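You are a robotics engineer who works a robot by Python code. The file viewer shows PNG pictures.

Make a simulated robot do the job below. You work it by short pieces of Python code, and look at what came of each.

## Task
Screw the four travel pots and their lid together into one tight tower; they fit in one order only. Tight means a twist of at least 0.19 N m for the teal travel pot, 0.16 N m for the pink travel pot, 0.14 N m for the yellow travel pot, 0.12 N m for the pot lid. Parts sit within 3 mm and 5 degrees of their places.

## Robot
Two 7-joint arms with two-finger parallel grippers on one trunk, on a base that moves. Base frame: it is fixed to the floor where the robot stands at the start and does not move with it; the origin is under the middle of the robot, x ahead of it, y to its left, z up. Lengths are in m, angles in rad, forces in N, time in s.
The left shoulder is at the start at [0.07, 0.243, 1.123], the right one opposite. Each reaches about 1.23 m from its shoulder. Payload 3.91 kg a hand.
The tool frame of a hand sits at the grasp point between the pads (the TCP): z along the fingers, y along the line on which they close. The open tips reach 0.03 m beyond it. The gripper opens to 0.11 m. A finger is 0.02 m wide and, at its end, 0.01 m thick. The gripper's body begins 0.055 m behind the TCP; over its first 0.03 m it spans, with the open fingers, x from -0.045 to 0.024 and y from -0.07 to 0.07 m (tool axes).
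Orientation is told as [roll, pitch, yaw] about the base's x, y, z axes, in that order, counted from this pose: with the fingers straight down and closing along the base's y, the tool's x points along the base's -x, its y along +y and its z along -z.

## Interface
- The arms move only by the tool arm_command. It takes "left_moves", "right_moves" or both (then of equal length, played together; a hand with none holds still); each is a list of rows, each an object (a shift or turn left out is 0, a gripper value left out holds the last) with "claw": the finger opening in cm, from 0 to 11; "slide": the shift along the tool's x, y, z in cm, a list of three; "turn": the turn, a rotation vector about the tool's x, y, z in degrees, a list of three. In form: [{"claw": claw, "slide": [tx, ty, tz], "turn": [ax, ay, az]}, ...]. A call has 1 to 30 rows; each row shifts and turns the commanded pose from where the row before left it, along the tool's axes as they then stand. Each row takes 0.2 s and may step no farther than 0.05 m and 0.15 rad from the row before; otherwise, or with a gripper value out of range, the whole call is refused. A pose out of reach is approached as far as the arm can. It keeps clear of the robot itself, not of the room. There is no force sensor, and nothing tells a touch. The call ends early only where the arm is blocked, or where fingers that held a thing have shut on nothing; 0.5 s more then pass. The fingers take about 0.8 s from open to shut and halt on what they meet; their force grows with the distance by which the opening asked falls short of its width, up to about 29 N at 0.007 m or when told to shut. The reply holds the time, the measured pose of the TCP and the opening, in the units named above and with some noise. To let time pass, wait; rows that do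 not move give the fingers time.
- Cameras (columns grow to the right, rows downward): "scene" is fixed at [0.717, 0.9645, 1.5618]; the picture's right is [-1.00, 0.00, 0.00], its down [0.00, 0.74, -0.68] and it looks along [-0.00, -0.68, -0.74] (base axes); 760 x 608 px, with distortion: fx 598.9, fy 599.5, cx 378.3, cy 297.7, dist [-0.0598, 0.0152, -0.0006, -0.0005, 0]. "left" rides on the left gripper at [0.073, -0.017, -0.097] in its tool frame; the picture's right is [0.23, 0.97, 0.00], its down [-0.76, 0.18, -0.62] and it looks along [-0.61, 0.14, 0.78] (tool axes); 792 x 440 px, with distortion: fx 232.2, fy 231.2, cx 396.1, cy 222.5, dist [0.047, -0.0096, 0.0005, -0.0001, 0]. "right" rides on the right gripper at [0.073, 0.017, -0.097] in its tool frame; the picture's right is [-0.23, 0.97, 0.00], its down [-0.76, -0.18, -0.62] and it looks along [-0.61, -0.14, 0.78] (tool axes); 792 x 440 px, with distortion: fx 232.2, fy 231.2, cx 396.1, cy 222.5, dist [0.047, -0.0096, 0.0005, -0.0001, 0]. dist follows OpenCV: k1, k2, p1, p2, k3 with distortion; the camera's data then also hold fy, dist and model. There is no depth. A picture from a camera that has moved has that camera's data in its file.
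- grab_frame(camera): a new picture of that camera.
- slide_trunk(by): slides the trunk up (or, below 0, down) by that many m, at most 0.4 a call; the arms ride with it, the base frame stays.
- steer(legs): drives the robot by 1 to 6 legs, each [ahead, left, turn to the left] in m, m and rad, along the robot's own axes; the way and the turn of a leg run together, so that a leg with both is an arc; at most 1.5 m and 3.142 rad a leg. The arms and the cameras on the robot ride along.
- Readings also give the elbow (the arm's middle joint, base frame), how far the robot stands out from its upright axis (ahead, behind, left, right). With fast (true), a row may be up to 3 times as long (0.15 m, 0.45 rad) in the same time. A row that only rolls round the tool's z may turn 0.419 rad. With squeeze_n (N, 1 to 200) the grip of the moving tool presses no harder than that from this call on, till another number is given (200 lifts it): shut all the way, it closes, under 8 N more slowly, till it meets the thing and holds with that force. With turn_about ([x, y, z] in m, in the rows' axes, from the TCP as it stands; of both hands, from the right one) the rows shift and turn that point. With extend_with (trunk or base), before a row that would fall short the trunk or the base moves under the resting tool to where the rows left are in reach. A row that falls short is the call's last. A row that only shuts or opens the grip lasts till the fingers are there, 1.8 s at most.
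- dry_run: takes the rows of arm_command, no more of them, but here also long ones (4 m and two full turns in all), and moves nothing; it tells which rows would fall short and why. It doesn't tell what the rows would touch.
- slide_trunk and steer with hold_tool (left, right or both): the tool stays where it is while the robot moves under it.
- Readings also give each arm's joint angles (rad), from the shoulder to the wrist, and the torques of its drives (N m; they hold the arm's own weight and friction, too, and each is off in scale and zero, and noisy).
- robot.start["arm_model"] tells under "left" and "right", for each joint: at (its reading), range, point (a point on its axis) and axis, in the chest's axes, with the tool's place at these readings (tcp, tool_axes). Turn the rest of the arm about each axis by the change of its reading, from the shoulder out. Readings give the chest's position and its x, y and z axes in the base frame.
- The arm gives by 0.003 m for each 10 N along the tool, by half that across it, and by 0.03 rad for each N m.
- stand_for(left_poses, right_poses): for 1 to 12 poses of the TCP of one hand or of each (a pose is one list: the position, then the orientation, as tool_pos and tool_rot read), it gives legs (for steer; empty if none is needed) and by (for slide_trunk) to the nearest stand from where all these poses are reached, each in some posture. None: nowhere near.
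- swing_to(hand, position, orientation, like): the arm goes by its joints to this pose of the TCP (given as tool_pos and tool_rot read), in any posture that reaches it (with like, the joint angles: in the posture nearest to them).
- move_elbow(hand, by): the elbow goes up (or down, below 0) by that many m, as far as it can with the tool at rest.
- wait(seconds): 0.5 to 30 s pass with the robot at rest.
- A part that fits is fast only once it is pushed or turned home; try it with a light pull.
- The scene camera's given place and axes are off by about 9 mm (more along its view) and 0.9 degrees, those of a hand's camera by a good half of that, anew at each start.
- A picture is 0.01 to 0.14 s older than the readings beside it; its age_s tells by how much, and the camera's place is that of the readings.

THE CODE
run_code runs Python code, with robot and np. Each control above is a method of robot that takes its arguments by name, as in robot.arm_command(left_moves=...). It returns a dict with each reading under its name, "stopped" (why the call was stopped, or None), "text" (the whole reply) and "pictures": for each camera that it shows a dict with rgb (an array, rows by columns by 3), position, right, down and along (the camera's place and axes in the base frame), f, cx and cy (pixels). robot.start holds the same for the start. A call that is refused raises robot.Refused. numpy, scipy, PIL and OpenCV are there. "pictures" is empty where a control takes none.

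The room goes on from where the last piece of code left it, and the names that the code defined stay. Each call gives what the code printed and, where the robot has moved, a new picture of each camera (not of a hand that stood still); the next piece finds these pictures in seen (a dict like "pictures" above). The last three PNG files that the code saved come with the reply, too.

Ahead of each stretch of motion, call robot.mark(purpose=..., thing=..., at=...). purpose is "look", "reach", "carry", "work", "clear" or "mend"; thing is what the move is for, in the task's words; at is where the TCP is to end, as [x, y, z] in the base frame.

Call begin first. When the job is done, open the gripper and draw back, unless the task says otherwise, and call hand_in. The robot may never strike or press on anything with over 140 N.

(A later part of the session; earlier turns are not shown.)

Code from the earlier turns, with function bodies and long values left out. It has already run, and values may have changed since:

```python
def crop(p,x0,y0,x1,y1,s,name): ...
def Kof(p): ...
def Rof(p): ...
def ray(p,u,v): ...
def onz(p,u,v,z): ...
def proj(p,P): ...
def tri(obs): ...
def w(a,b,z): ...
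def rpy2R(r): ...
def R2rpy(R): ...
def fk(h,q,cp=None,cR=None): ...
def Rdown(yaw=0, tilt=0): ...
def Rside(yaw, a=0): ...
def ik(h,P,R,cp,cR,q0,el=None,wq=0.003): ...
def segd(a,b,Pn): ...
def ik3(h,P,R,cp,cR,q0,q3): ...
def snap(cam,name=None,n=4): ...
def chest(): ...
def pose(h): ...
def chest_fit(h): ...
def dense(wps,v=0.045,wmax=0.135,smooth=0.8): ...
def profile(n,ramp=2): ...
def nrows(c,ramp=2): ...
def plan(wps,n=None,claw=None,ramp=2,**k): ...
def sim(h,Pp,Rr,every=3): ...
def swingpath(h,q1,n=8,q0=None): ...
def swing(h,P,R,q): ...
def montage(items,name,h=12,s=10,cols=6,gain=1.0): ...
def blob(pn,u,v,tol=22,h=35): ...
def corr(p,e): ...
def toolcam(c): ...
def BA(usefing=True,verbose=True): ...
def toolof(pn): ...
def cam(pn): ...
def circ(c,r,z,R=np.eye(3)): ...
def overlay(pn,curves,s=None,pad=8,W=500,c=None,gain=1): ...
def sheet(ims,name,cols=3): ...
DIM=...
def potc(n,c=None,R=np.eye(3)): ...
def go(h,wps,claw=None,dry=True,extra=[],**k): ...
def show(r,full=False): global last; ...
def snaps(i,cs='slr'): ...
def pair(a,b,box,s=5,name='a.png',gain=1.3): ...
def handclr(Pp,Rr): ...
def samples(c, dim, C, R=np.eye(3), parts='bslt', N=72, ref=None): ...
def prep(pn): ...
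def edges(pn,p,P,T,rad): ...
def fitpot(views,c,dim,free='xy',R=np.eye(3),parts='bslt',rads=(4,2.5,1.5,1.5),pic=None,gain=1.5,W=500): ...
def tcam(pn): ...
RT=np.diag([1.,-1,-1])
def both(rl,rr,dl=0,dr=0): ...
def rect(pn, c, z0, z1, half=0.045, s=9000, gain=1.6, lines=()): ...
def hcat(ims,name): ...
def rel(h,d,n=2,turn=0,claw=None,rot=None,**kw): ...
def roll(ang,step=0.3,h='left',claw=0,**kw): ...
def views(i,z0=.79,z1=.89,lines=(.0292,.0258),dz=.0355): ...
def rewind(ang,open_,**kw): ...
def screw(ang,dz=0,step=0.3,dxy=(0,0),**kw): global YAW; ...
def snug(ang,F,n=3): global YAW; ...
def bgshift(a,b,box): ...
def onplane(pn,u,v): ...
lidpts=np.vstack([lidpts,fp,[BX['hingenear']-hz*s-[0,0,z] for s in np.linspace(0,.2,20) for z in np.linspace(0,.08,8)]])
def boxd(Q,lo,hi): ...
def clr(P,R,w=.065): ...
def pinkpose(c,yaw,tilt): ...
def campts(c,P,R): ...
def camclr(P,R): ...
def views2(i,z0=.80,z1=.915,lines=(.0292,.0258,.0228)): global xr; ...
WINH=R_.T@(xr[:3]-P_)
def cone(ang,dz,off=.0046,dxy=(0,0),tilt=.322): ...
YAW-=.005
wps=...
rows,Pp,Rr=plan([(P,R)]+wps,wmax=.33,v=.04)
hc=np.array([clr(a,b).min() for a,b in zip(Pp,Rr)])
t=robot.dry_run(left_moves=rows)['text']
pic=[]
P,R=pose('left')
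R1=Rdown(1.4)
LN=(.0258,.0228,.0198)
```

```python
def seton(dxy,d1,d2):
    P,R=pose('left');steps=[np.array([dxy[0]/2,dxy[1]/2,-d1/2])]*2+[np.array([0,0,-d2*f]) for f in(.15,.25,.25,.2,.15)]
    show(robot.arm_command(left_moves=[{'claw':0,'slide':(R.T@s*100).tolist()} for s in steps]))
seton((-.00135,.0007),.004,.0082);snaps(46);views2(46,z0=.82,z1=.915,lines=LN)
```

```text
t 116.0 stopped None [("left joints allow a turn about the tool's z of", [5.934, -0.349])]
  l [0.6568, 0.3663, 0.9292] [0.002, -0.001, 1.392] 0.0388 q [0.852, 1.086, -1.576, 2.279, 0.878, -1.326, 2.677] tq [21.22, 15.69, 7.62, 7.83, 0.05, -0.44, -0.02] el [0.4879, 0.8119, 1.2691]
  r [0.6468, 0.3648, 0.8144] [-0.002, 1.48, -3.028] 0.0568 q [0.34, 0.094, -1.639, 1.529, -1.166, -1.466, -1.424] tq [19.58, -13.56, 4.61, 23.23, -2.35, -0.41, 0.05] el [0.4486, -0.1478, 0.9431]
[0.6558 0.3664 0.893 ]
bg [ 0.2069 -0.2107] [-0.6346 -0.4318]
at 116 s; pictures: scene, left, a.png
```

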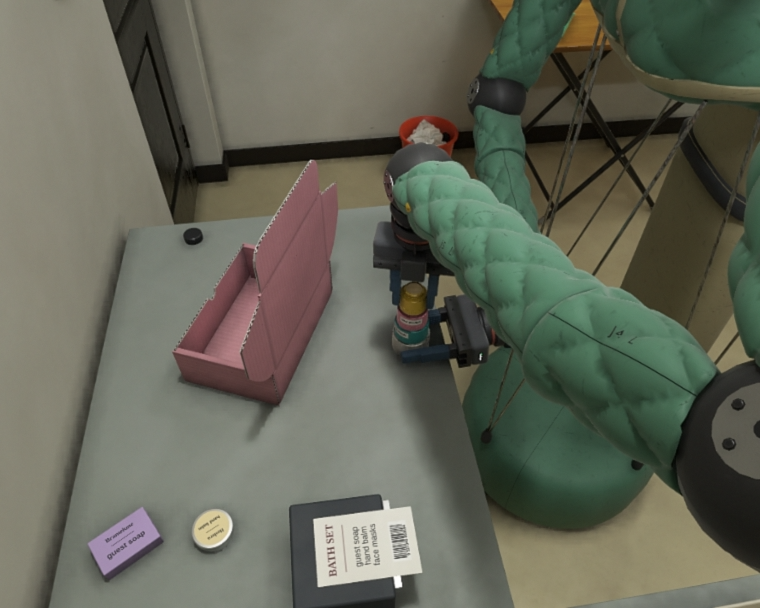

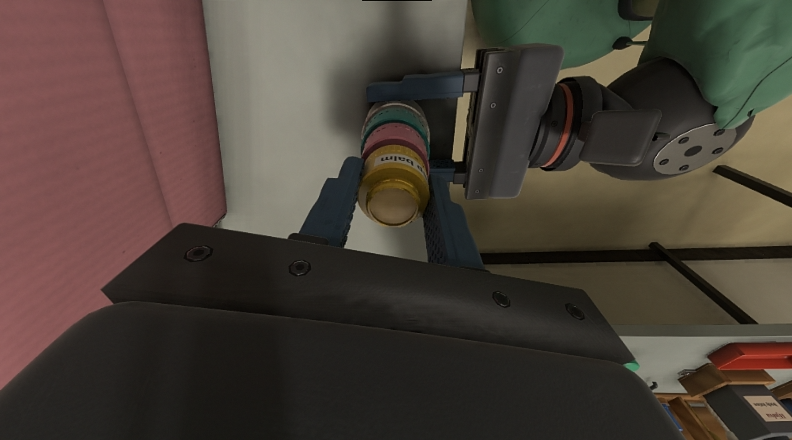

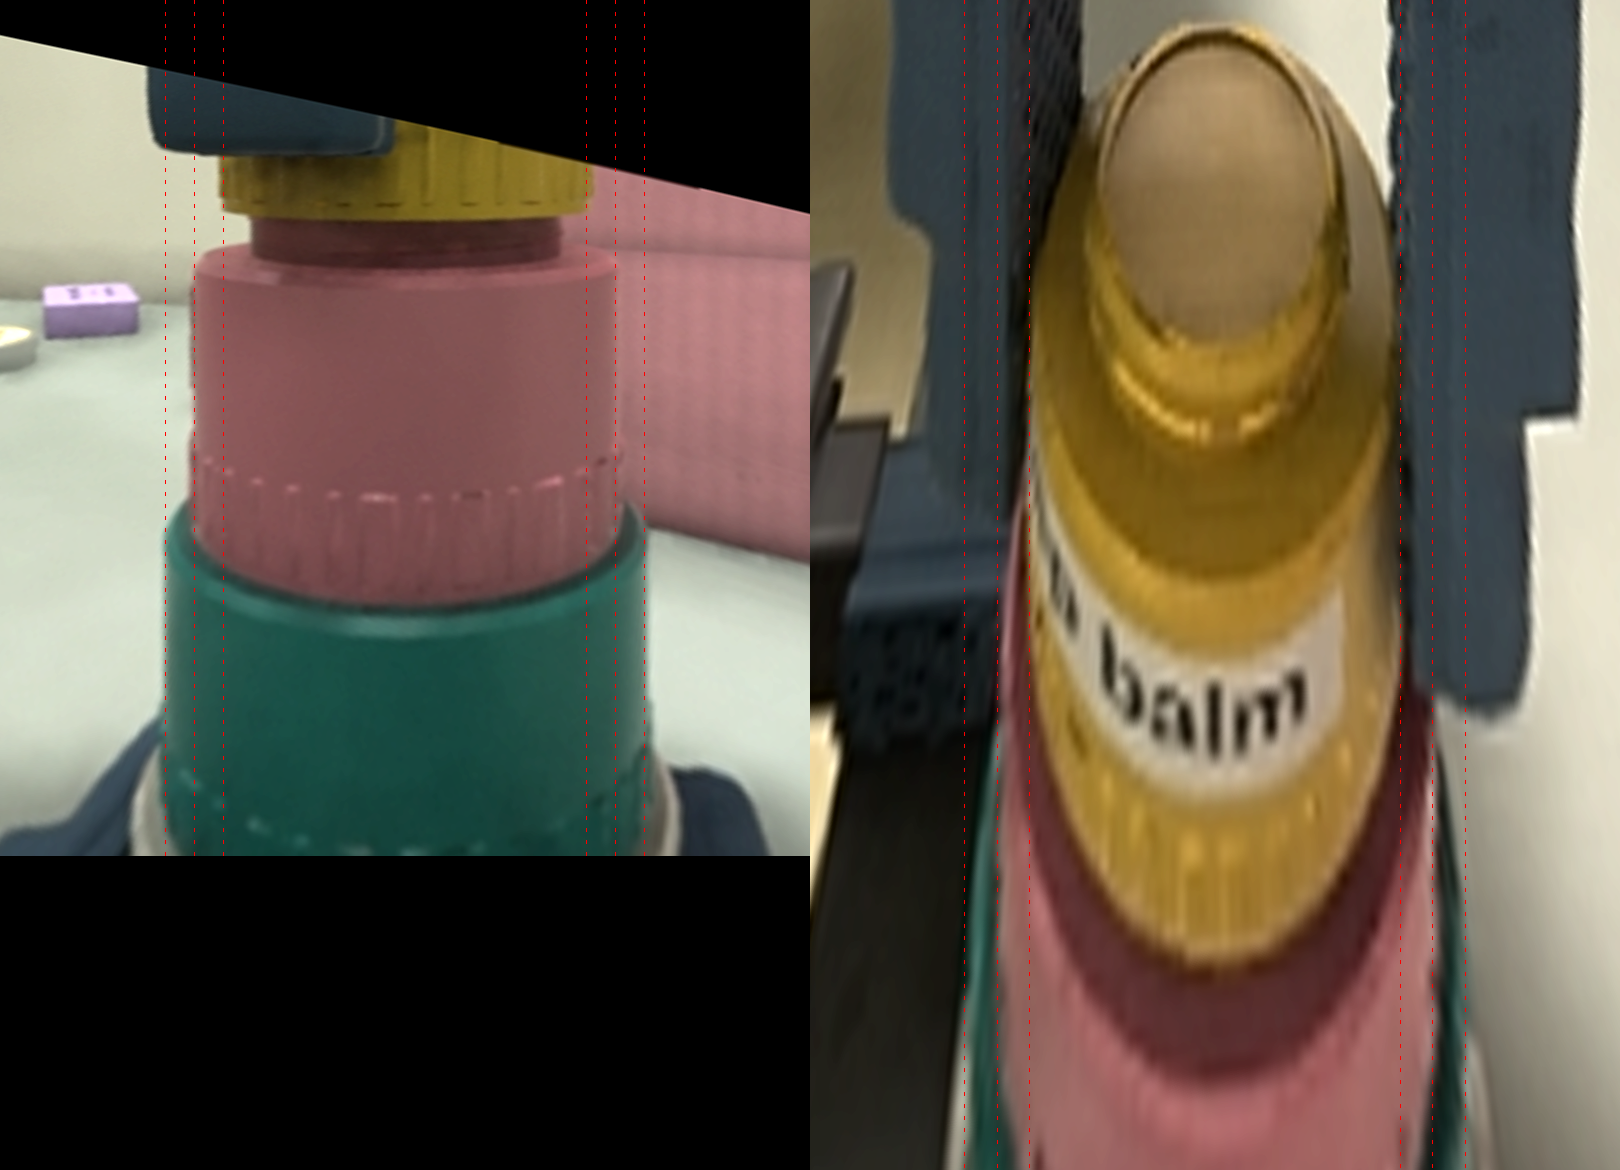

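```python
robot.mark(purpose='work',thing='yellow travel pot',at=[.6563,.3655,.925]);YAW=1.394
screw(5.2,dz=.001,step=.35,squeeze_n=20);snaps(47);views2(47,z0=.82,z1=.915,lines=LN)
```

```text
t 119.7 stopped None [("left joints allow a turn about the tool's z of", [0.873, -5.585])]
  l [0.6558, 0.3663, 0.9263] [-0.001, 0.004, 2.487] 0.039 q [1.365, 1.002, -2.178, 2.279, 0.908, -1.096, -2.318] tq [26.96, 2.6, 8.11, 6.0, 0.09, -0.6, -0.13] el [0.5782, 0.7899, 1.372]
  r [0.647, 0.3648, 0.8144] [-0.002, 1.482, -3.028] 0.0568 q [0.34, 0.094, -1.639, 1.531, -1.168, -1.468, -1.424] tq [19.47, -14.67, 4.84, 24.38, -2.08, -0.43, 0.1] el [0.4486, -0.1478, 0.9431]
yaw lag 0.0098
[0.656  0.367  0.8891]
bg [ 0.3904 -1.0411] [-1.1283 -1.0505]
at 120 s; pictures: scene, left, a.png
```

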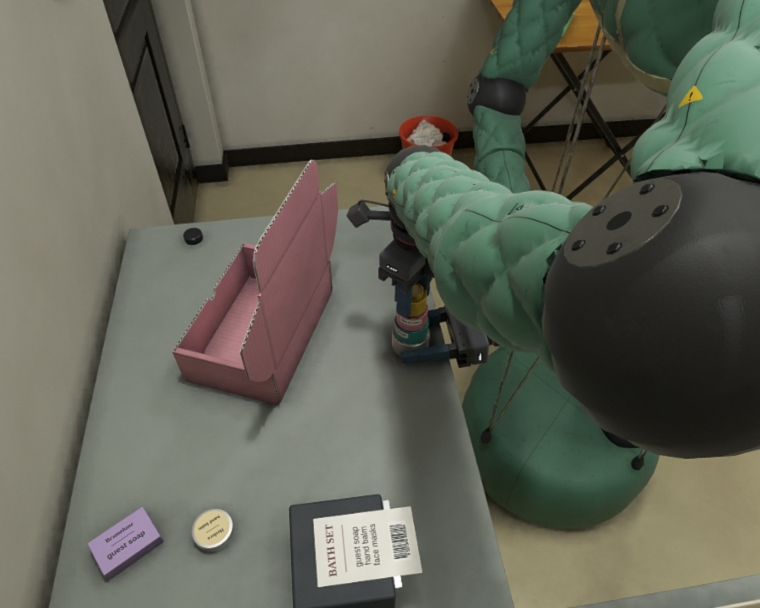

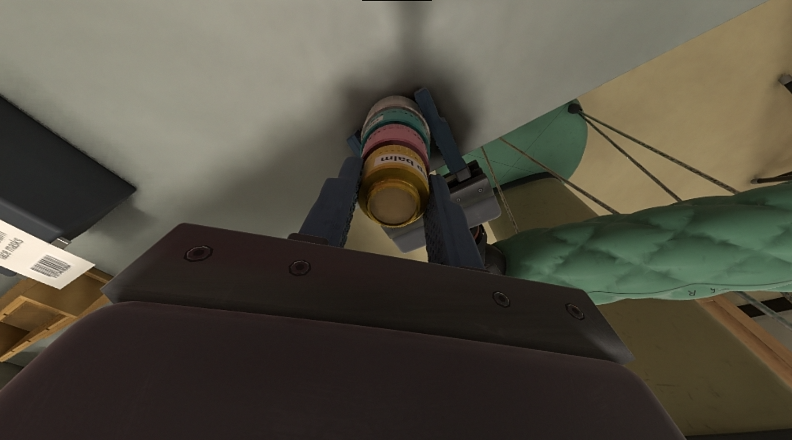

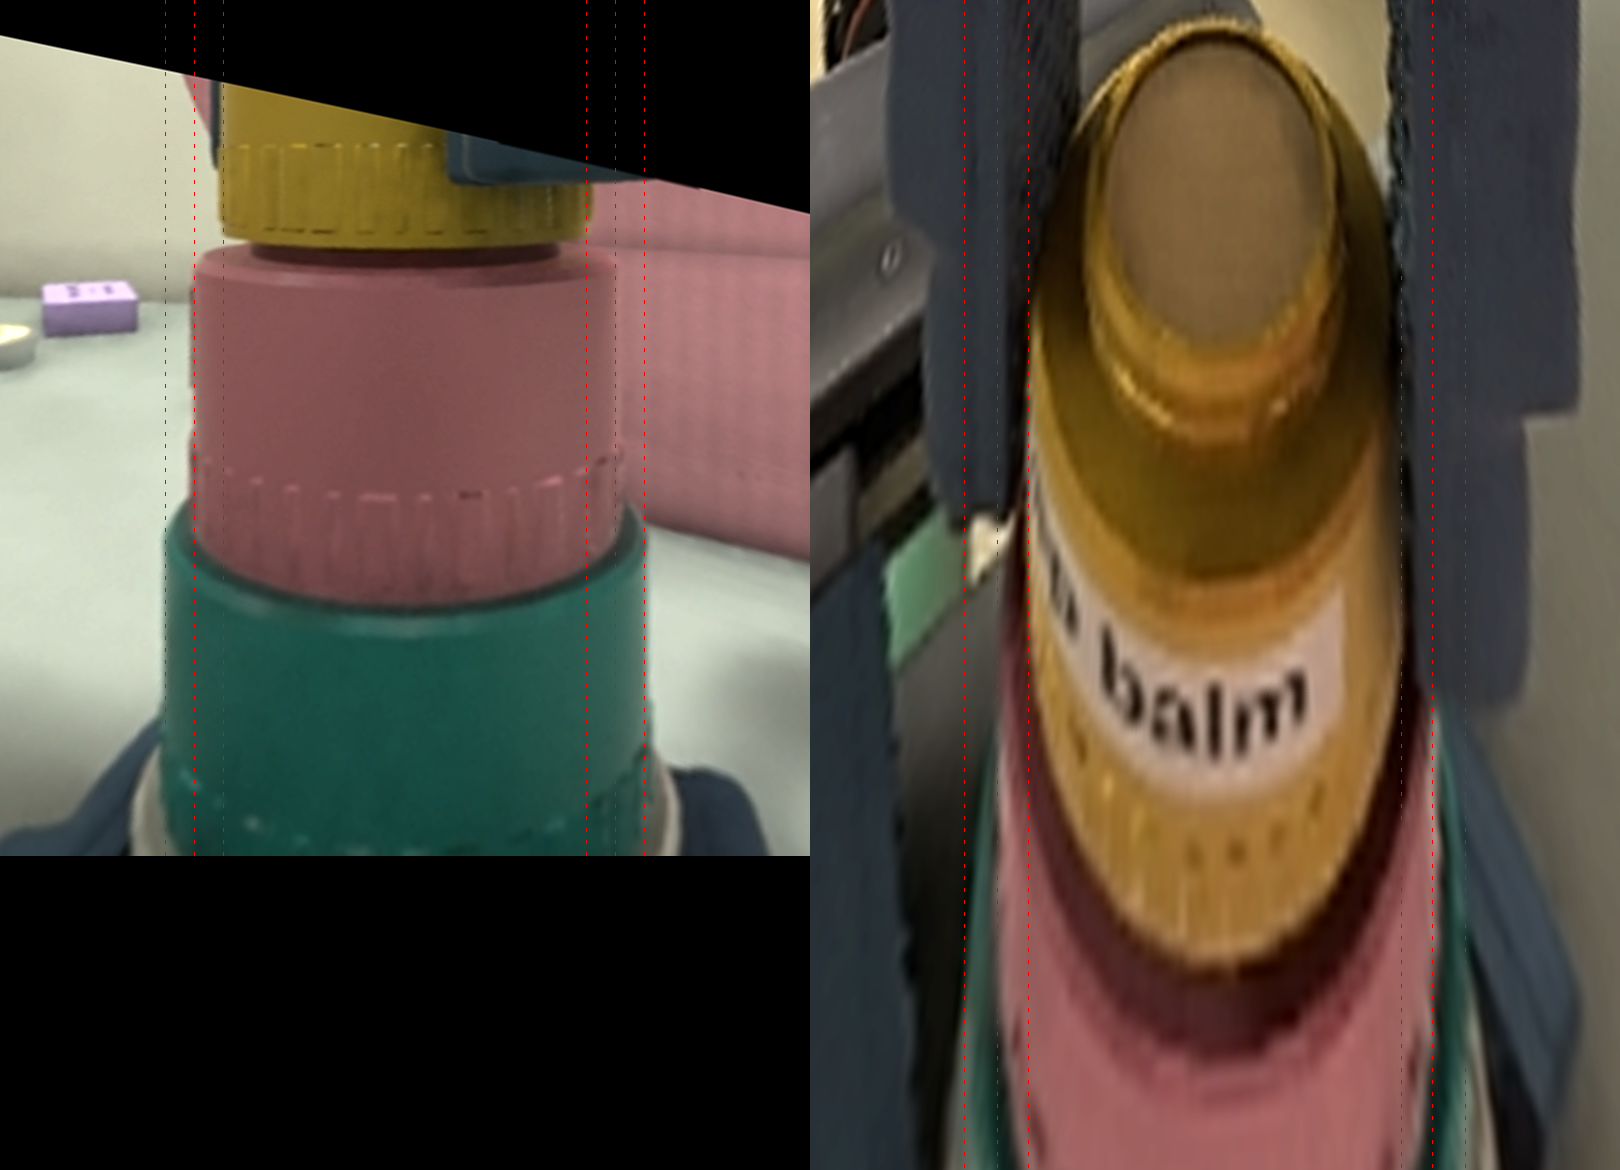

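```python
YAW=2.486-2*np.pi
rewind(4.8,5.2);YAW+=4.8;snaps(48,'lr')
x=fitpot([tcam('l48')],[0,0,.0365],DIM['yel'],'xyz',R=RT)
if last['stopped'] is None and np.hypot(x[0],x[1])<.002:
    show(robot.arm_command(left_moves=[{'claw':0}]));snaps(49,'lr');print(YAW)
    screw(4.6,dz=.002,step=.3);snaps(50);views2(50,z0=.82,z1=.915,lines=LN)
    pair('l49','l50',(330,110,460,250),name='b.png',gain=1.6)
```

```text
t 123.2 stopped None [("left joints allow a turn about the tool's z of", [5.585, -0.873])]
  l [0.6553, 0.3659, 0.9226] [-0.001, 0.004, 1.004] 0.0519 q [0.703, 1.08, -1.414, 2.274, 0.857, -1.372, 2.238] tq [22.94, 18.62, 10.82, 11.04, 0.08, -0.42, -0.02] el [0.46, 0.8088, 1.2386]
  r [0.6471, 0.3648, 0.8146] [-0.007, 1.485, -3.032] 0.0568 q [0.34, 0.094, -1.641, 1.531, -1.168, -1.468, -1.424] tq [18.94, -14.16, 4.96, 22.88, -1.79, -0.25, -0.13] el [0.4527, -0.1483, 0.9447]
['l48'] c [ 0.0001 -0.0011  0.033 ] dim [0.0198 0.0266 0.0126 0.0346] tilt [0. 0.] med 0.25 146
t 124.2 stopped None [("left joints allow a turn about the tool's z of", [5.585, -0.873])]
  l [0.655, 0.3655, 0.9245] [0.003, -0.001, 1.002] 0.0394 q [0.703, 1.079, -1.414, 2.276, 0.853, -1.381, 2.241] tq [20.74, 18.69, 9.47, 9.21, 0.54, -0.53, -0.11] el [0.4647, 0.8095, 1.2399]
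  r [0.647, 0.3649, 0.8148] [0.01, 1.485, -3.018] 0.0568 q [0.34, 0.094, -1.641, 1.531, -1.169, -1.468, -1.424] tq [18.83, -13.72, 5.6, 22.1, -1.74, -0.35, 0.03] el [0.4527, -0.1483, 0.9447]
1.0028146928204138
t 128.2 stopped None [("left joints allow a turn about the tool's z of", [1.047, -5.411])]
  l [0.6565, 0.3658, 0.9224] [-0.002, 0.001, 2.685] 0.0393 q [1.312, 1.016, -2.122, 2.276, 0.901, -1.119, -2.135] tq [28.03, 4.2, 10.37, 8.05, 0.08, -0.42, -0.16] el [0.5651, 0.7929, 1.3572]
  r [0.6475, 0.3647, 0.8147] [-0.01, 1.486, -3.044] 0.0568 q [0.339, 0.093, -1.637, 1.529, -1.169, -1.473, -1.424] tq [18.89, -14.13, 4.36, 23.57, -1.94, -0.01, 0.15] el [0.4521, -0.1461, 0.944]
yaw lag -0.001
[0.6546 0.3666 0.8869]
bg [-2.9086 -0.0478] [-1.735   0.8232]
at 128 s; pictures: scene, left, a.png, b.png
```

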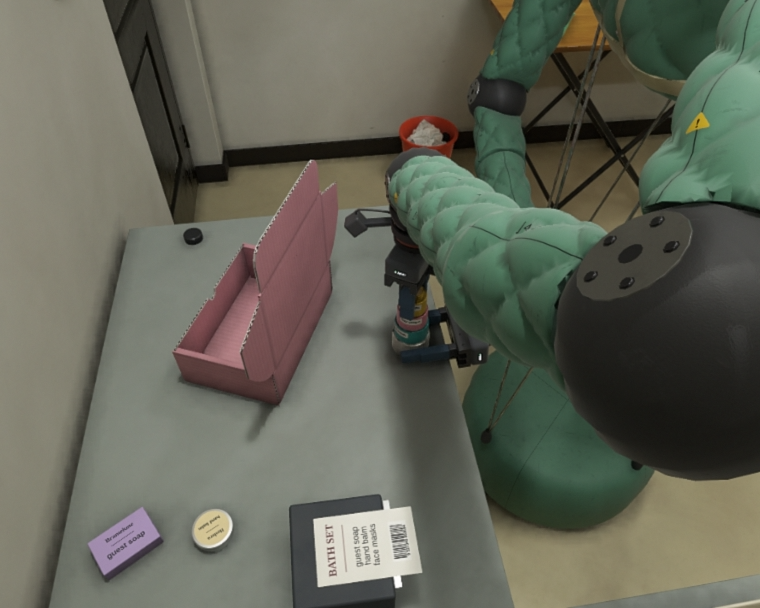

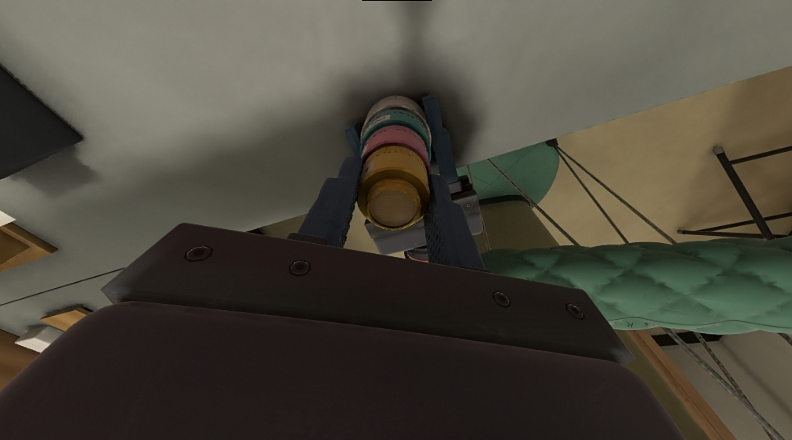

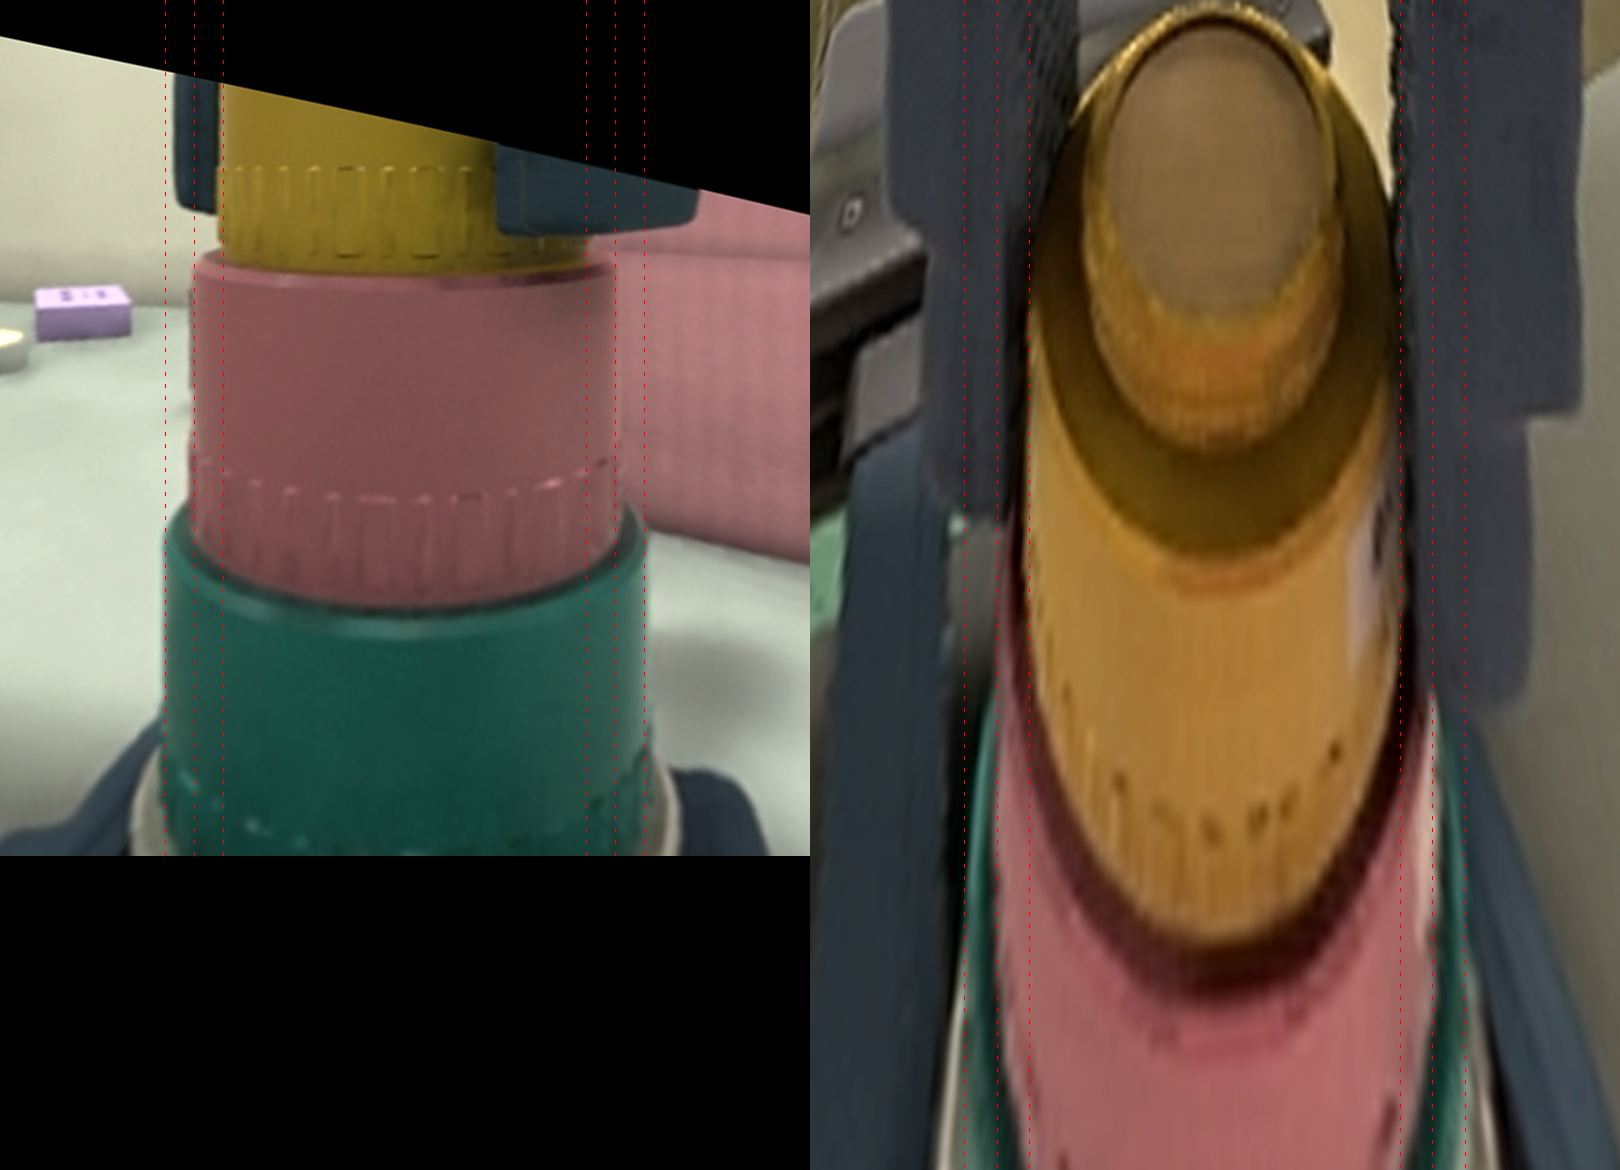

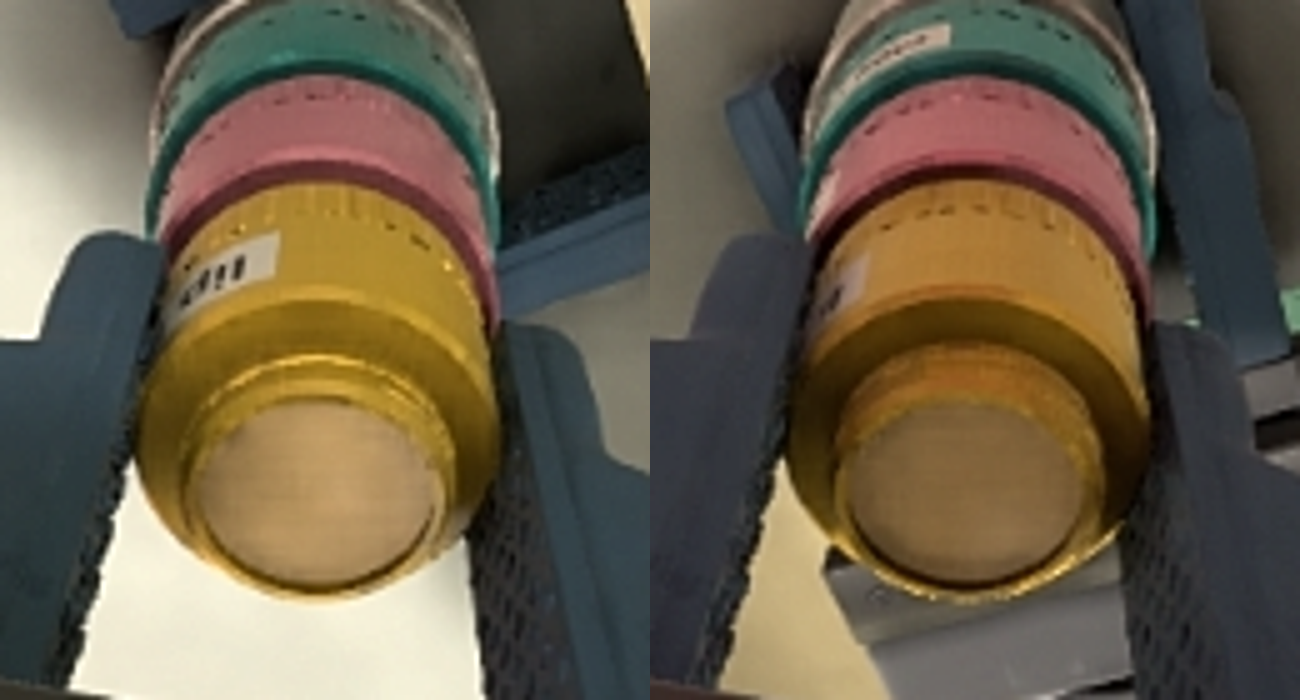

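```python
snug(.2,25,n=3);snaps(51);views2(51,z0=.82,z1=.915,lines=LN)
pair('l50','l51',(330,110,460,250),name='b.png',gain=1.6)
pic=[];DL=[.018,.013,.018,.013]
print(tri([(cam('s0'),192.4,233.3),(cam('l12'),153,69),(cam('l9'),287,32)]))
xl=fitpot(['s0','l12','l10','l9','r4','r15'],[1.056,.102,.798],DL,'xyzrh',parts='bsl',pic=pic,rads=(6,4,2.5,1.5));sheet(pic,'c.png')
```

```text
t 129.4 stopped None [("left joints allow a turn about the tool's z of", [0.873, -5.585])]
  l [0.6564, 0.3662, 0.9223] [0.0, 0.0, 2.5] 0.039 q [1.346, 1.004, -2.164, 2.274, 0.904, -1.098, -2.307] tq [29.03, 2.1, 10.01, 8.56, -0.32, -0.44, -0.41] el [0.5769, 0.7884, 1.3637]
  r [0.6474, 0.3649, 0.8147] [0.013, 1.483, -3.035] 0.0568 q [0.335, 0.089, -1.634, 1.525, -1.169, -1.482, -1.428] tq [18.9, -13.66, 2.77, 24.47, -1.81, 0.03, 0.1] el [0.451, -0.1445, 0.9408]
yaw lag 0.014
[0.6556 0.3666 0.8855]
bg [-8.1562  1.142 ] [-8.1417  2.0972]
(array([1.0495, 0.1098, 0.8155]), [0.0008682197455392175, 0.0005132088018920048, 0.0007706844919174642])
['s0', 'l12', 'l10', 'l9', 'r4', 'r15'] c [1.052  0.1066 0.7989] dim [0.0172 0.0126 0.018  0.013 ] tilt [0. 0.] med 0.47 481
at 129 s; pictures: scene, left, a.png, b.png, c.png
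```

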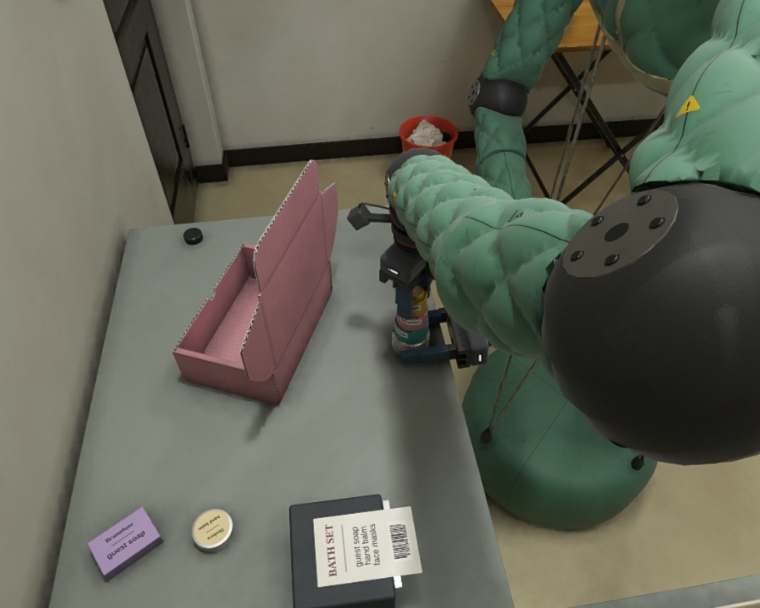

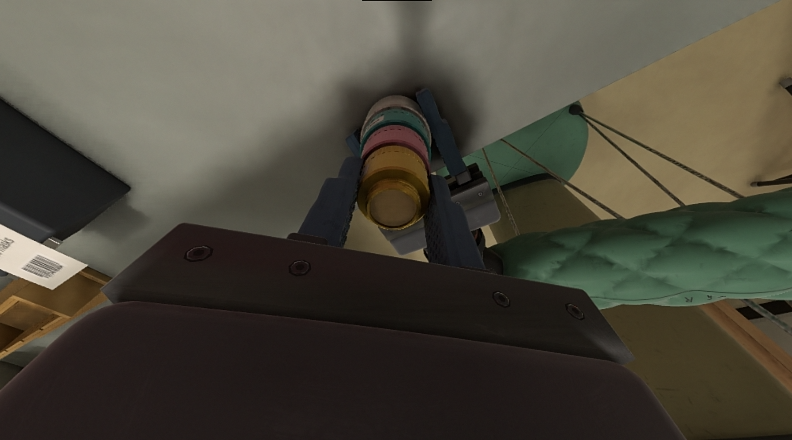

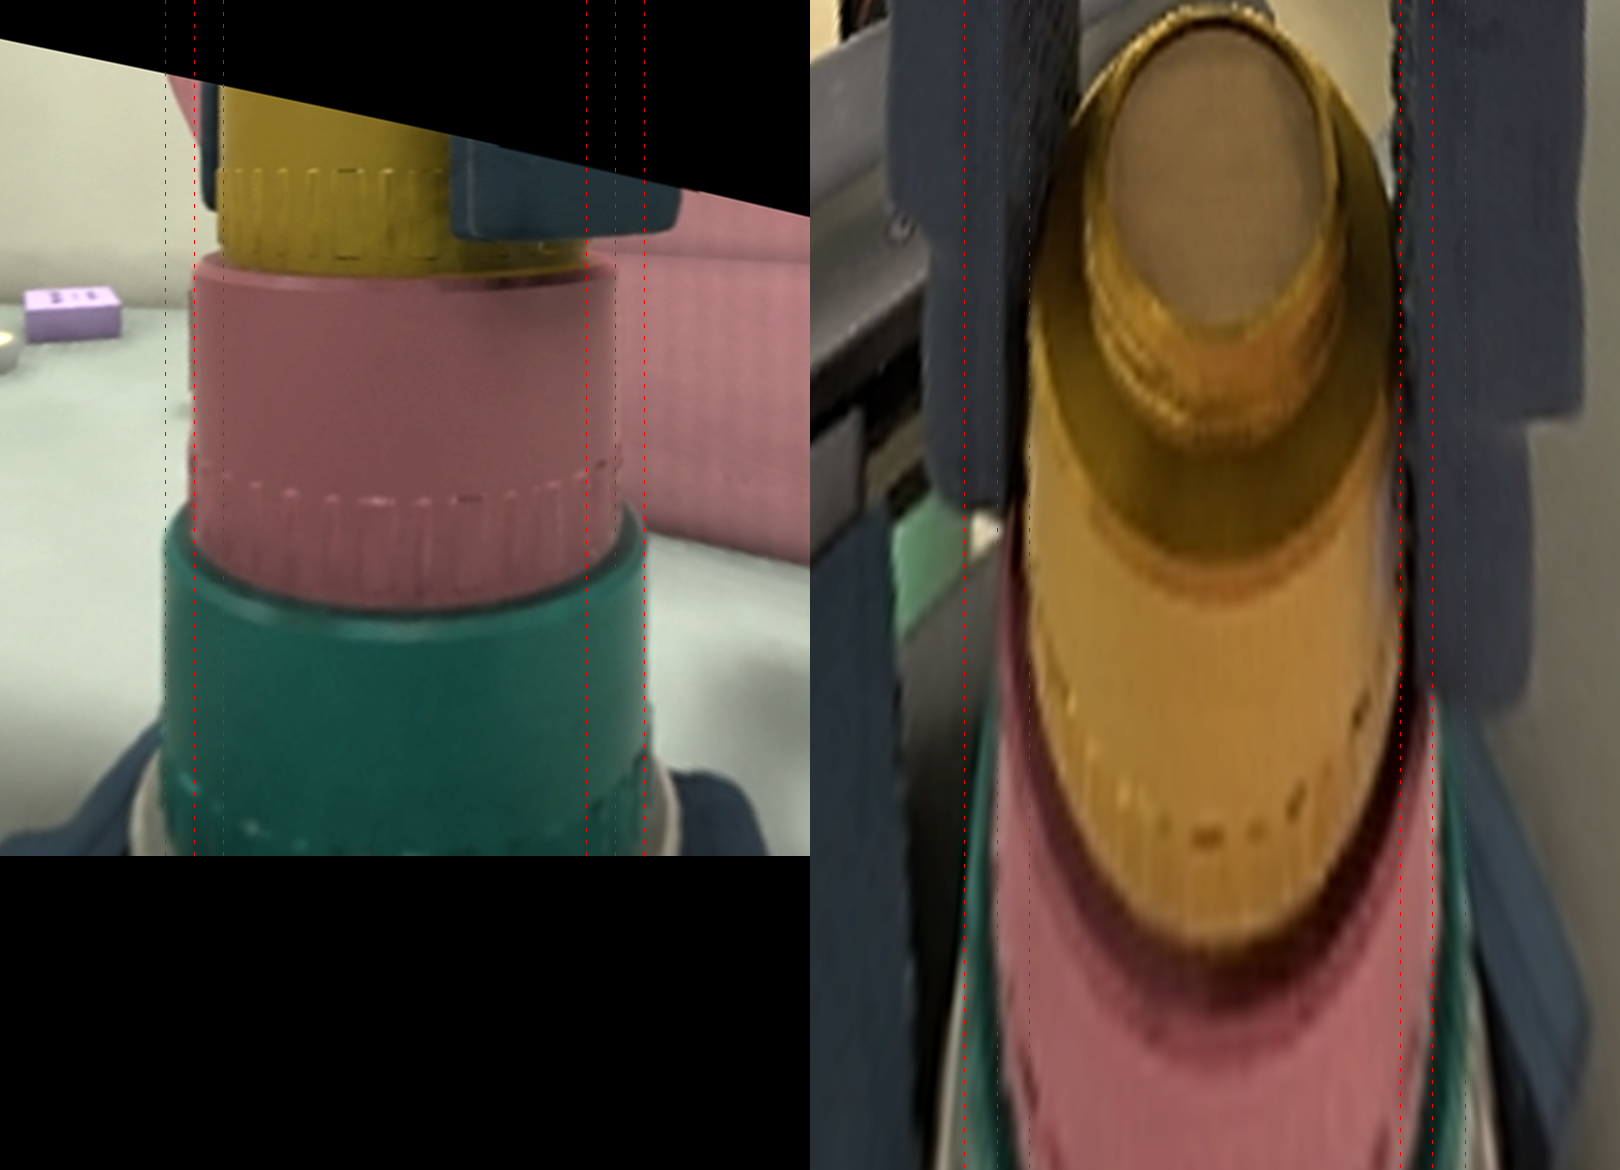

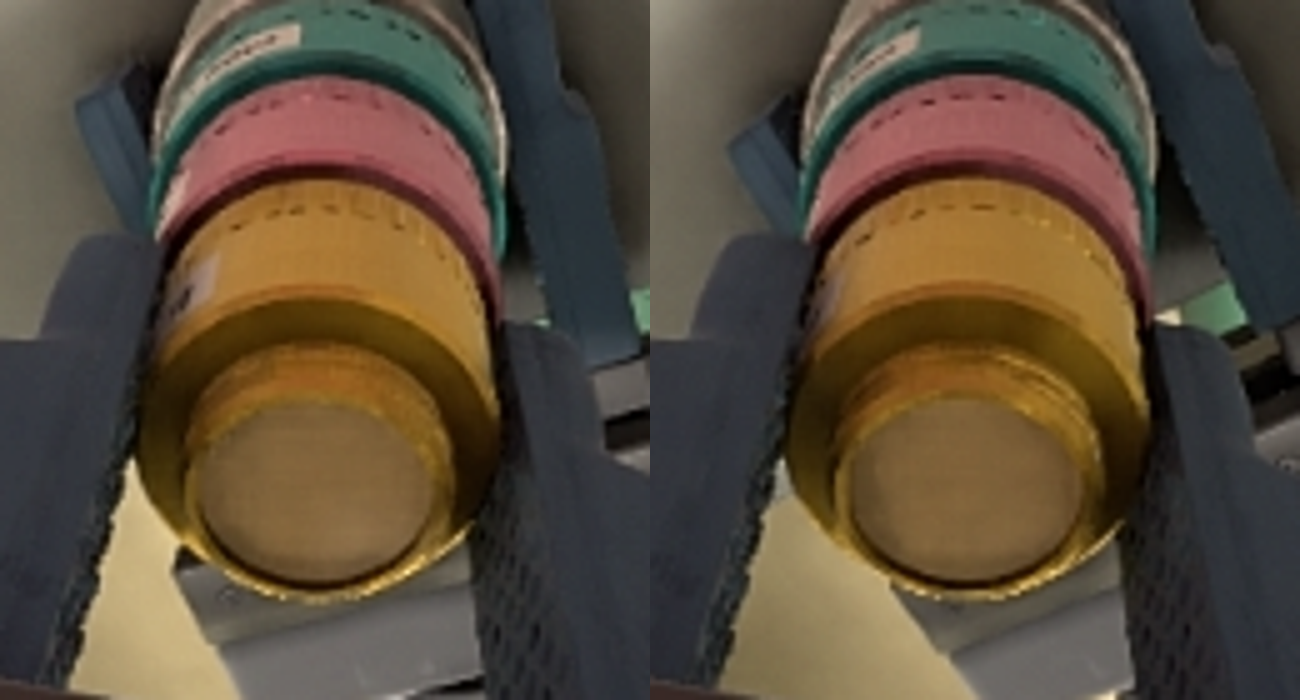

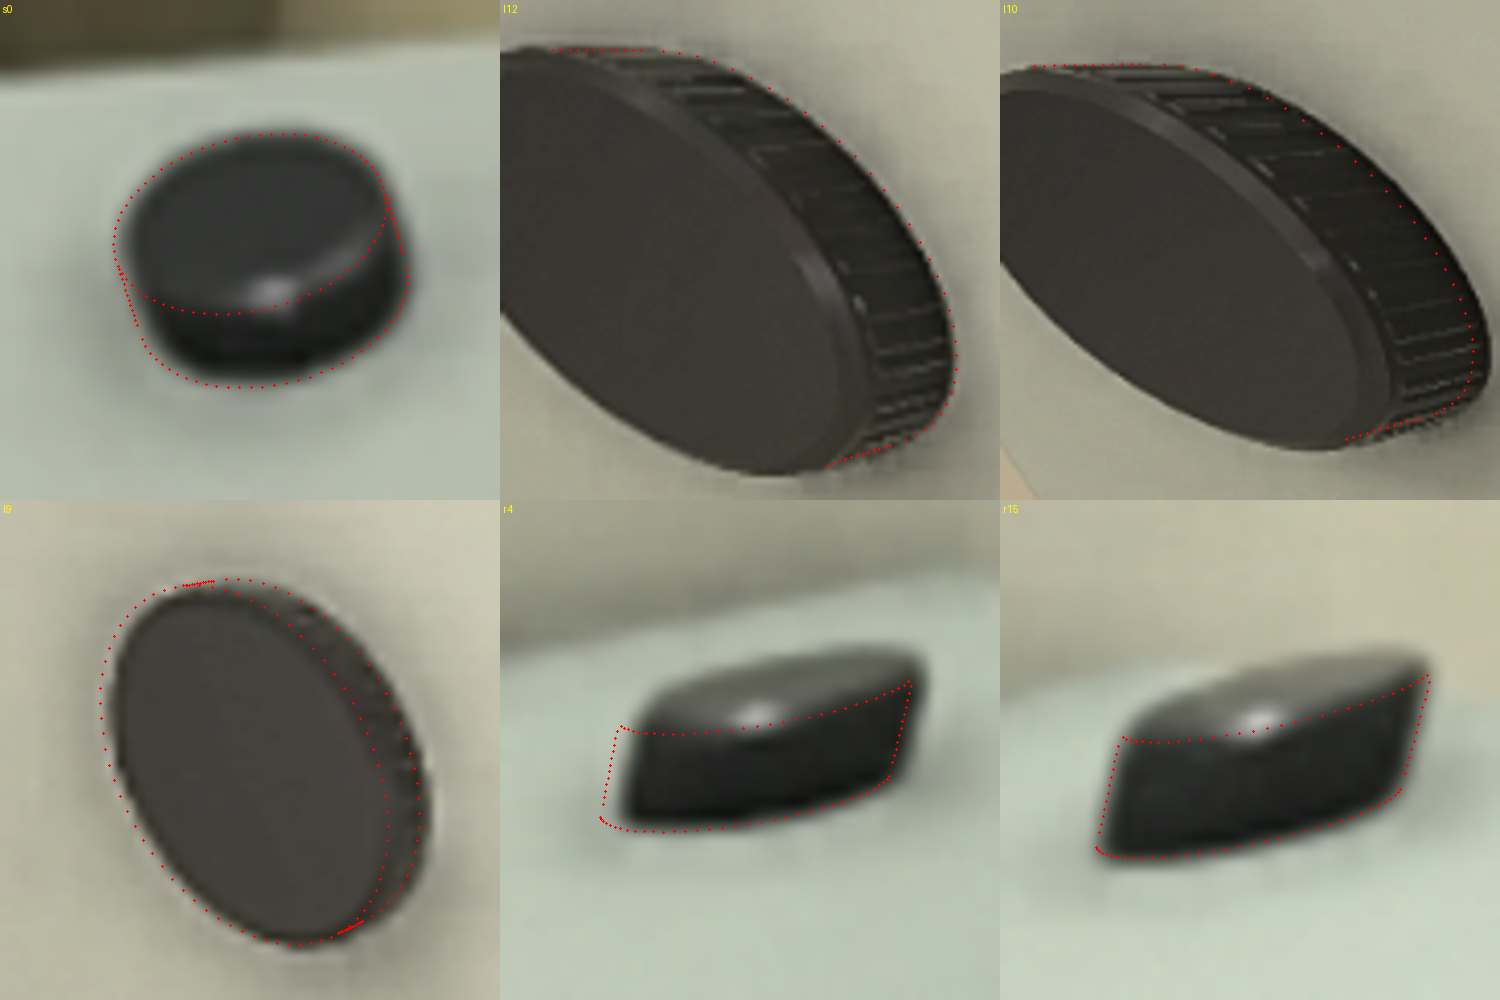

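```python
P,R=pose('left');R=Rdown(YAW)
wps=[(P+[0,0,.06],Rdown(-2.7)),([.655,.28,1.01],Rdown(-1.3)),([.67,.13,1.03],Rdown(-.3)),([.80,.06,1.03],Rdown(0.3))]
rows,Pp,Rr=plan([(P,R)]+wps,wmax=.33,v=.042);print(len(rows));qm=sim('left',Pp,Rr,3);hc=np.array([clr(a,b,.052).min() for a,b in zip(Pp,Rr)]);print(hc);print(Pp[:8])
print(robot.dry_run(left_moves=rows)['text'])
cp,cR=chest_fit('left')
q,e,pts=ik3('left',np.array([1.045,.104,.93]),Rdown(.3),cp,cR,np.array([1.4,.2,-2.3,1.3,1.7,-1,1.3]),-2.35);print(q,e)
swingpath('left',q,q0=qm)
q_,e,pts=ik3('left',np.array([1.052,.106,.83]),Rdown(.3),cp,cR,q,-2.15);print(q_,segd(pts[3],pts[5],lidpts))
```

```text
17
0 [0.656 0.366 0.922] [ 1.35  1.   -2.17  2.27  0.92 -1.09 -2.33] 0.0 el [0.58 0.79 1.36] clr 0.156
3 [0.656 0.366 0.958] [ 1.31  1.06 -2.05  2.32  0.96 -1.18 -1.73] 0.0 el [0.56 0.81 1.36] clr 0.156
6 [0.656 0.334 0.993] [ 1.23  1.03 -1.88  2.37  1.   -1.3  -0.74] 0.0 el [0.56 0.8  1.34] clr 0.148
9 [0.657 0.264 1.011] [ 1.11  0.9  -1.71  2.37  1.01 -1.44  0.29] 0.0 el [0.6  0.76 1.29] clr 0.129
12 [0.673 0.15  1.027] [ 1.02  0.65 -1.56  2.28  1.03 -1.62  1.19] 0.0 el [0.67 0.65 1.21] clr 0.109
15 [0.764 0.08  1.03 ] [ 0.99  0.48 -1.43  2.05  1.06 -1.68  1.64] 0.0 el [0.7  0.57 1.19] clr 0.121
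17 [0.8  0.06 1.03] [ 0.99  0.44 -1.4   1.96  1.06 -1.69  1.75] 0.0 el [0.71 0.55 1.18] clr 0.125
[0.0394 0.0409 0.0481 0.052  0.0643 0.0838 0.0859 0.0847 0.0756 0.0702 0.0726 0.0697 0.0691 0.0667 0.0643 0.0754 0.09   0.0987]
[[0.6564 0.3662 0.9223]
 [0.6564 0.3662 0.9282]
 [0.6564 0.3662 0.94  ]
 [0.6564 0.3659 0.9575]
 [0.6563 0.3629 0.9735]
 [0.6562 0.3519 0.985 ]
 [0.6559 0.334  0.9925]
 [0.6556 0.3141 0.999 ]]
every row is in reach
[ 1.6046  0.1519 -2.35    1.3074  1.8632 -0.8436  1.3277] 9.002373691450309e-13
0.0 [0.8  0.06 1.03] z [-0.  0. -1.] el [0.71 0.55 1.18] wr [0.8  0.06 1.22] clr 0.125 dev 0.0
0.12 [0.803 0.039 1.003] z [-0.07 -0.   -1.  ] el [0.73 0.53 1.21] wr [0.82 0.04 1.19] clr 0.118 dev 0.03
0.25 [0.811 0.026 0.976] z [-0.12  0.   -0.99] el [0.75 0.51 1.24] wr [0.83 0.03 1.16] clr 0.117 dev 0.06
0.38 [0.826 0.021 0.952] z [-0.16  0.01 -0.99] el [0.77 0.5  1.27] wr [0.86 0.02 1.14] clr 0.122 dev 0.08
0.5 [0.849 0.024 0.931] z [-0.18  0.01 -0.98] el [0.78 0.48 1.3 ] wr [0.88 0.02 1.12] clr 0.133 dev 0.09
0.62 [0.883 0.035 0.916] z [-0.18  0.01 -0.98] el [0.8  0.46 1.33] wr [0.92 0.03 1.1 ] clr 0.15 dev 0.09
0.75 [0.927 0.053 0.909] z [-0.15  0.01 -0.99] el [0.81 0.44 1.37] wr [0.96 0.05 1.1 ] clr 0.173 dev 0.07
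0.88 [0.981 0.076 0.913] z [-0.09  0.   -1.  ] el [0.81 0.43 1.41] wr [1.   0.07 1.1 ] clr 0.201 dev 0.04
1.0 [1.045 0.104 0.93 ] z [-0.  0. -1.] el [0.82 0.41 1.44] wr [1.04 0.1  1.12] clr 0.237 dev 0.0
[ 1.3565  0.1778 -2.15    1.127   1.6398 -0.9272  1.2877] 0.14964840627288817
at 129 s; pictures: scene
```

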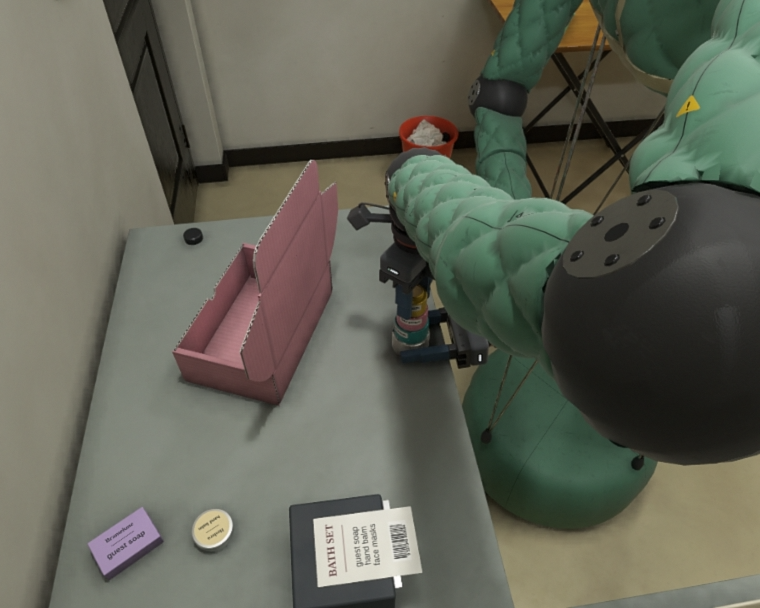

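```python
wps=[(P+[0,0,.06],Rdown(-2.7)),([.652,.28,1.03],Rdown(-1.3)),([.665,.14,1.07],Rdown(-.4)),([.74,.075,1.08],Rdown(0.))]
rows,Pp,Rr=plan([(P,R)]+wps,wmax=.33,v=.042);qm=sim('left',Pp,Rr,4);hc=np.array([clr(a,b,.052).min() for a,b in zip(Pp,Rr)]);print(hc)
t=robot.dry_run(left_moves=rows)['text'];print(t)
if 'every' in t and min(hc)>.02:
    robot.mark(purpose='clear',thing='yellow travel pot',at=[float(x) for x in P])
    show(robot.arm_command(left_moves=[{'claw':5.3}]));snaps(52,'lr');print(bgshift('r51','r52',(572,3,622,40)),R2rpy(toolof('l51')[1]),R2rpy(toolof('l52')[1]))
    robot.mark(purpose='reach',thing='pot lid',at=[1.052,.106,.831])
    show(robot.arm_command(left_moves=rows,fast=True));snaps(53)
    cp,cR=chest_fit('left')
    q,e,pts=ik3('left',np.array([1.05,.105,.92]),Rdown(.3),cp,cR,np.array([1.4,.2,-2.3,1.3,1.7,-1,1.3]),-2.38);print(q,e)
    swingpath('left',q);q0=np.array(last['left_joint angles']);print(np.array([clr(*fk('left',q0+s*(q-q0),cp,cR)[:2],.053).min() for s in np.linspace(0,1,13)]))
```

```text
0 [0.656 0.366 0.922] [ 1.35  1.   -2.17  2.27  0.92 -1.09 -2.33] 0.0 el [0.58 0.79 1.36] clr 0.156
4 [0.656 0.363 0.973] [ 1.29  1.07 -1.99  2.34  0.98 -1.22 -1.44] 0.0 el [0.55 0.81 1.36] clr 0.156
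8 [0.653 0.296 1.02 ] [ 1.18  0.97 -1.77  2.4   1.03 -1.4  -0.09] 0.0 el [0.59 0.78 1.32] clr 0.139
12 [0.667 0.162 1.063] [ 1.09  0.67 -1.57  2.34  1.1  -1.62  1.11] 0.0 el [0.68 0.66 1.25] clr 0.118
16 [0.74  0.075 1.08 ] [ 1.08  0.48 -1.45  2.13  1.14 -1.7   1.6 ] 0.0 el [0.72 0.57 1.22] clr 0.141
[0.0394 0.0408 0.0478 0.0516 0.0633 0.0823 0.0875 0.0867 0.08   0.0748 0.0768 0.0806 0.0822 0.0851 0.0888 0.0961 0.1014]
every row is in reach
t 130.2 stopped None [("left joints allow a turn about the tool's z of", [0.873, -5.585])]
  l [0.6569, 0.3662, 0.9228] [0.003, -0.001, 2.484] 0.0532 q [1.351, 1.004, -2.168, 2.274, 0.908, -1.096, -2.327] tq [28.29, 3.28, 10.7, 7.65, 0.12, -0.45, -0.19] el [0.5785, 0.7883, 1.3672]
  r [0.6466, 0.3644, 0.8161] [-0.006, 1.485, -3.03] 0.0568 q [0.34, 0.094, -1.641, 1.531, -1.169, -1.468, -1.424] tq [18.68, -14.0, 4.17, 22.53, -1.74, -0.46, 0.0] el [0.4555, -0.1488, 0.9432]
[ 8.8876 -1.3332] [ 0.0015 -0.      2.4997] [ 0.0022 -0.0001  2.4836]
t 133.9 stopped None [("left joints allow a turn about the tool's z of", [4.712, -1.571])]
  l [0.7382, 0.0741, 1.079] [0.003, 0.0, -0.004] 0.0532 q [1.073, 0.483, -1.449, 2.143, 1.131, -1.71, 1.595] tq [38.51, -1.31, 15.13, 7.4, 0.06, -0.45, -0.06] el [0.7097, 0.57, 1.2227]
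  r [0.6463, 0.3646, 0.816] [-0.005, 1.485, -3.029] 0.0568 q [0.34, 0.091, -1.641, 1.527, -1.171, -1.47, -1.426] tq [18.28, -14.65, 4.61, 22.46, -1.71, -0.3, -0.03] el [0.4534, -0.1452, 0.946]
[ 1.6044  0.138  -2.38    1.2888  1.8958 -0.8187  1.3055] 3.793442991850769e-12
0.0 [0.738 0.074 1.079] z [ 0.01  0.01 -1.  ] el [0.72 0.57 1.22] wr [0.74 0.07 1.27] clr 0.138 dev 0.0
0.12 [0.748 0.052 1.042] z [-0.08  0.02 -1.  ] el [0.74 0.55 1.24] wr [0.76 0.05 1.23] clr 0.15 dev 0.04
0.25 [0.762 0.037 1.007] z [-0.16  0.03 -0.99] el [0.76 0.53 1.26] wr [0.79 0.03 1.19] clr 0.145 dev 0.07
0.38 [0.784 0.031 0.973] z [-0.21  0.03 -0.98] el [0.78 0.51 1.29] wr [0.82 0.02 1.16] clr 0.139 dev 0.09
0.5 [0.815 0.032 0.944] z [-0.23  0.04 -0.97] el [0.79 0.48 1.32] wr [0.86 0.03 1.13] clr 0.14 dev 0.1
0.62 [0.857 0.041 0.92 ] z [-0.22  0.03 -0.97] el [0.8  0.46 1.35] wr [0.9  0.04 1.11] clr 0.151 dev 0.1
0.75 [0.91  0.057 0.906] z [-0.18  0.02 -0.98] el [0.81 0.44 1.38] wr [0.95 0.05 1.09] clr 0.171 dev 0.08
0.88 [0.975 0.079 0.905] z [-0.11  0.01 -0.99] el [0.82 0.42 1.41] wr [1.   0.08 1.09] clr 0.199 dev 0.05
1.0 [1.05  0.105 0.92 ] z [-0.  0. -1.] el [0.82 0.4  1.44] wr [1.05 0.11 1.11] clr 0.236 dev 0.0
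[0.1015 0.1033 0.1095 0.1172 0.1219 0.1182 0.1175 0.122  0.132  0.1488 0.1692 0.1854 0.2115]
at 134 s; pictures: scene, left
```

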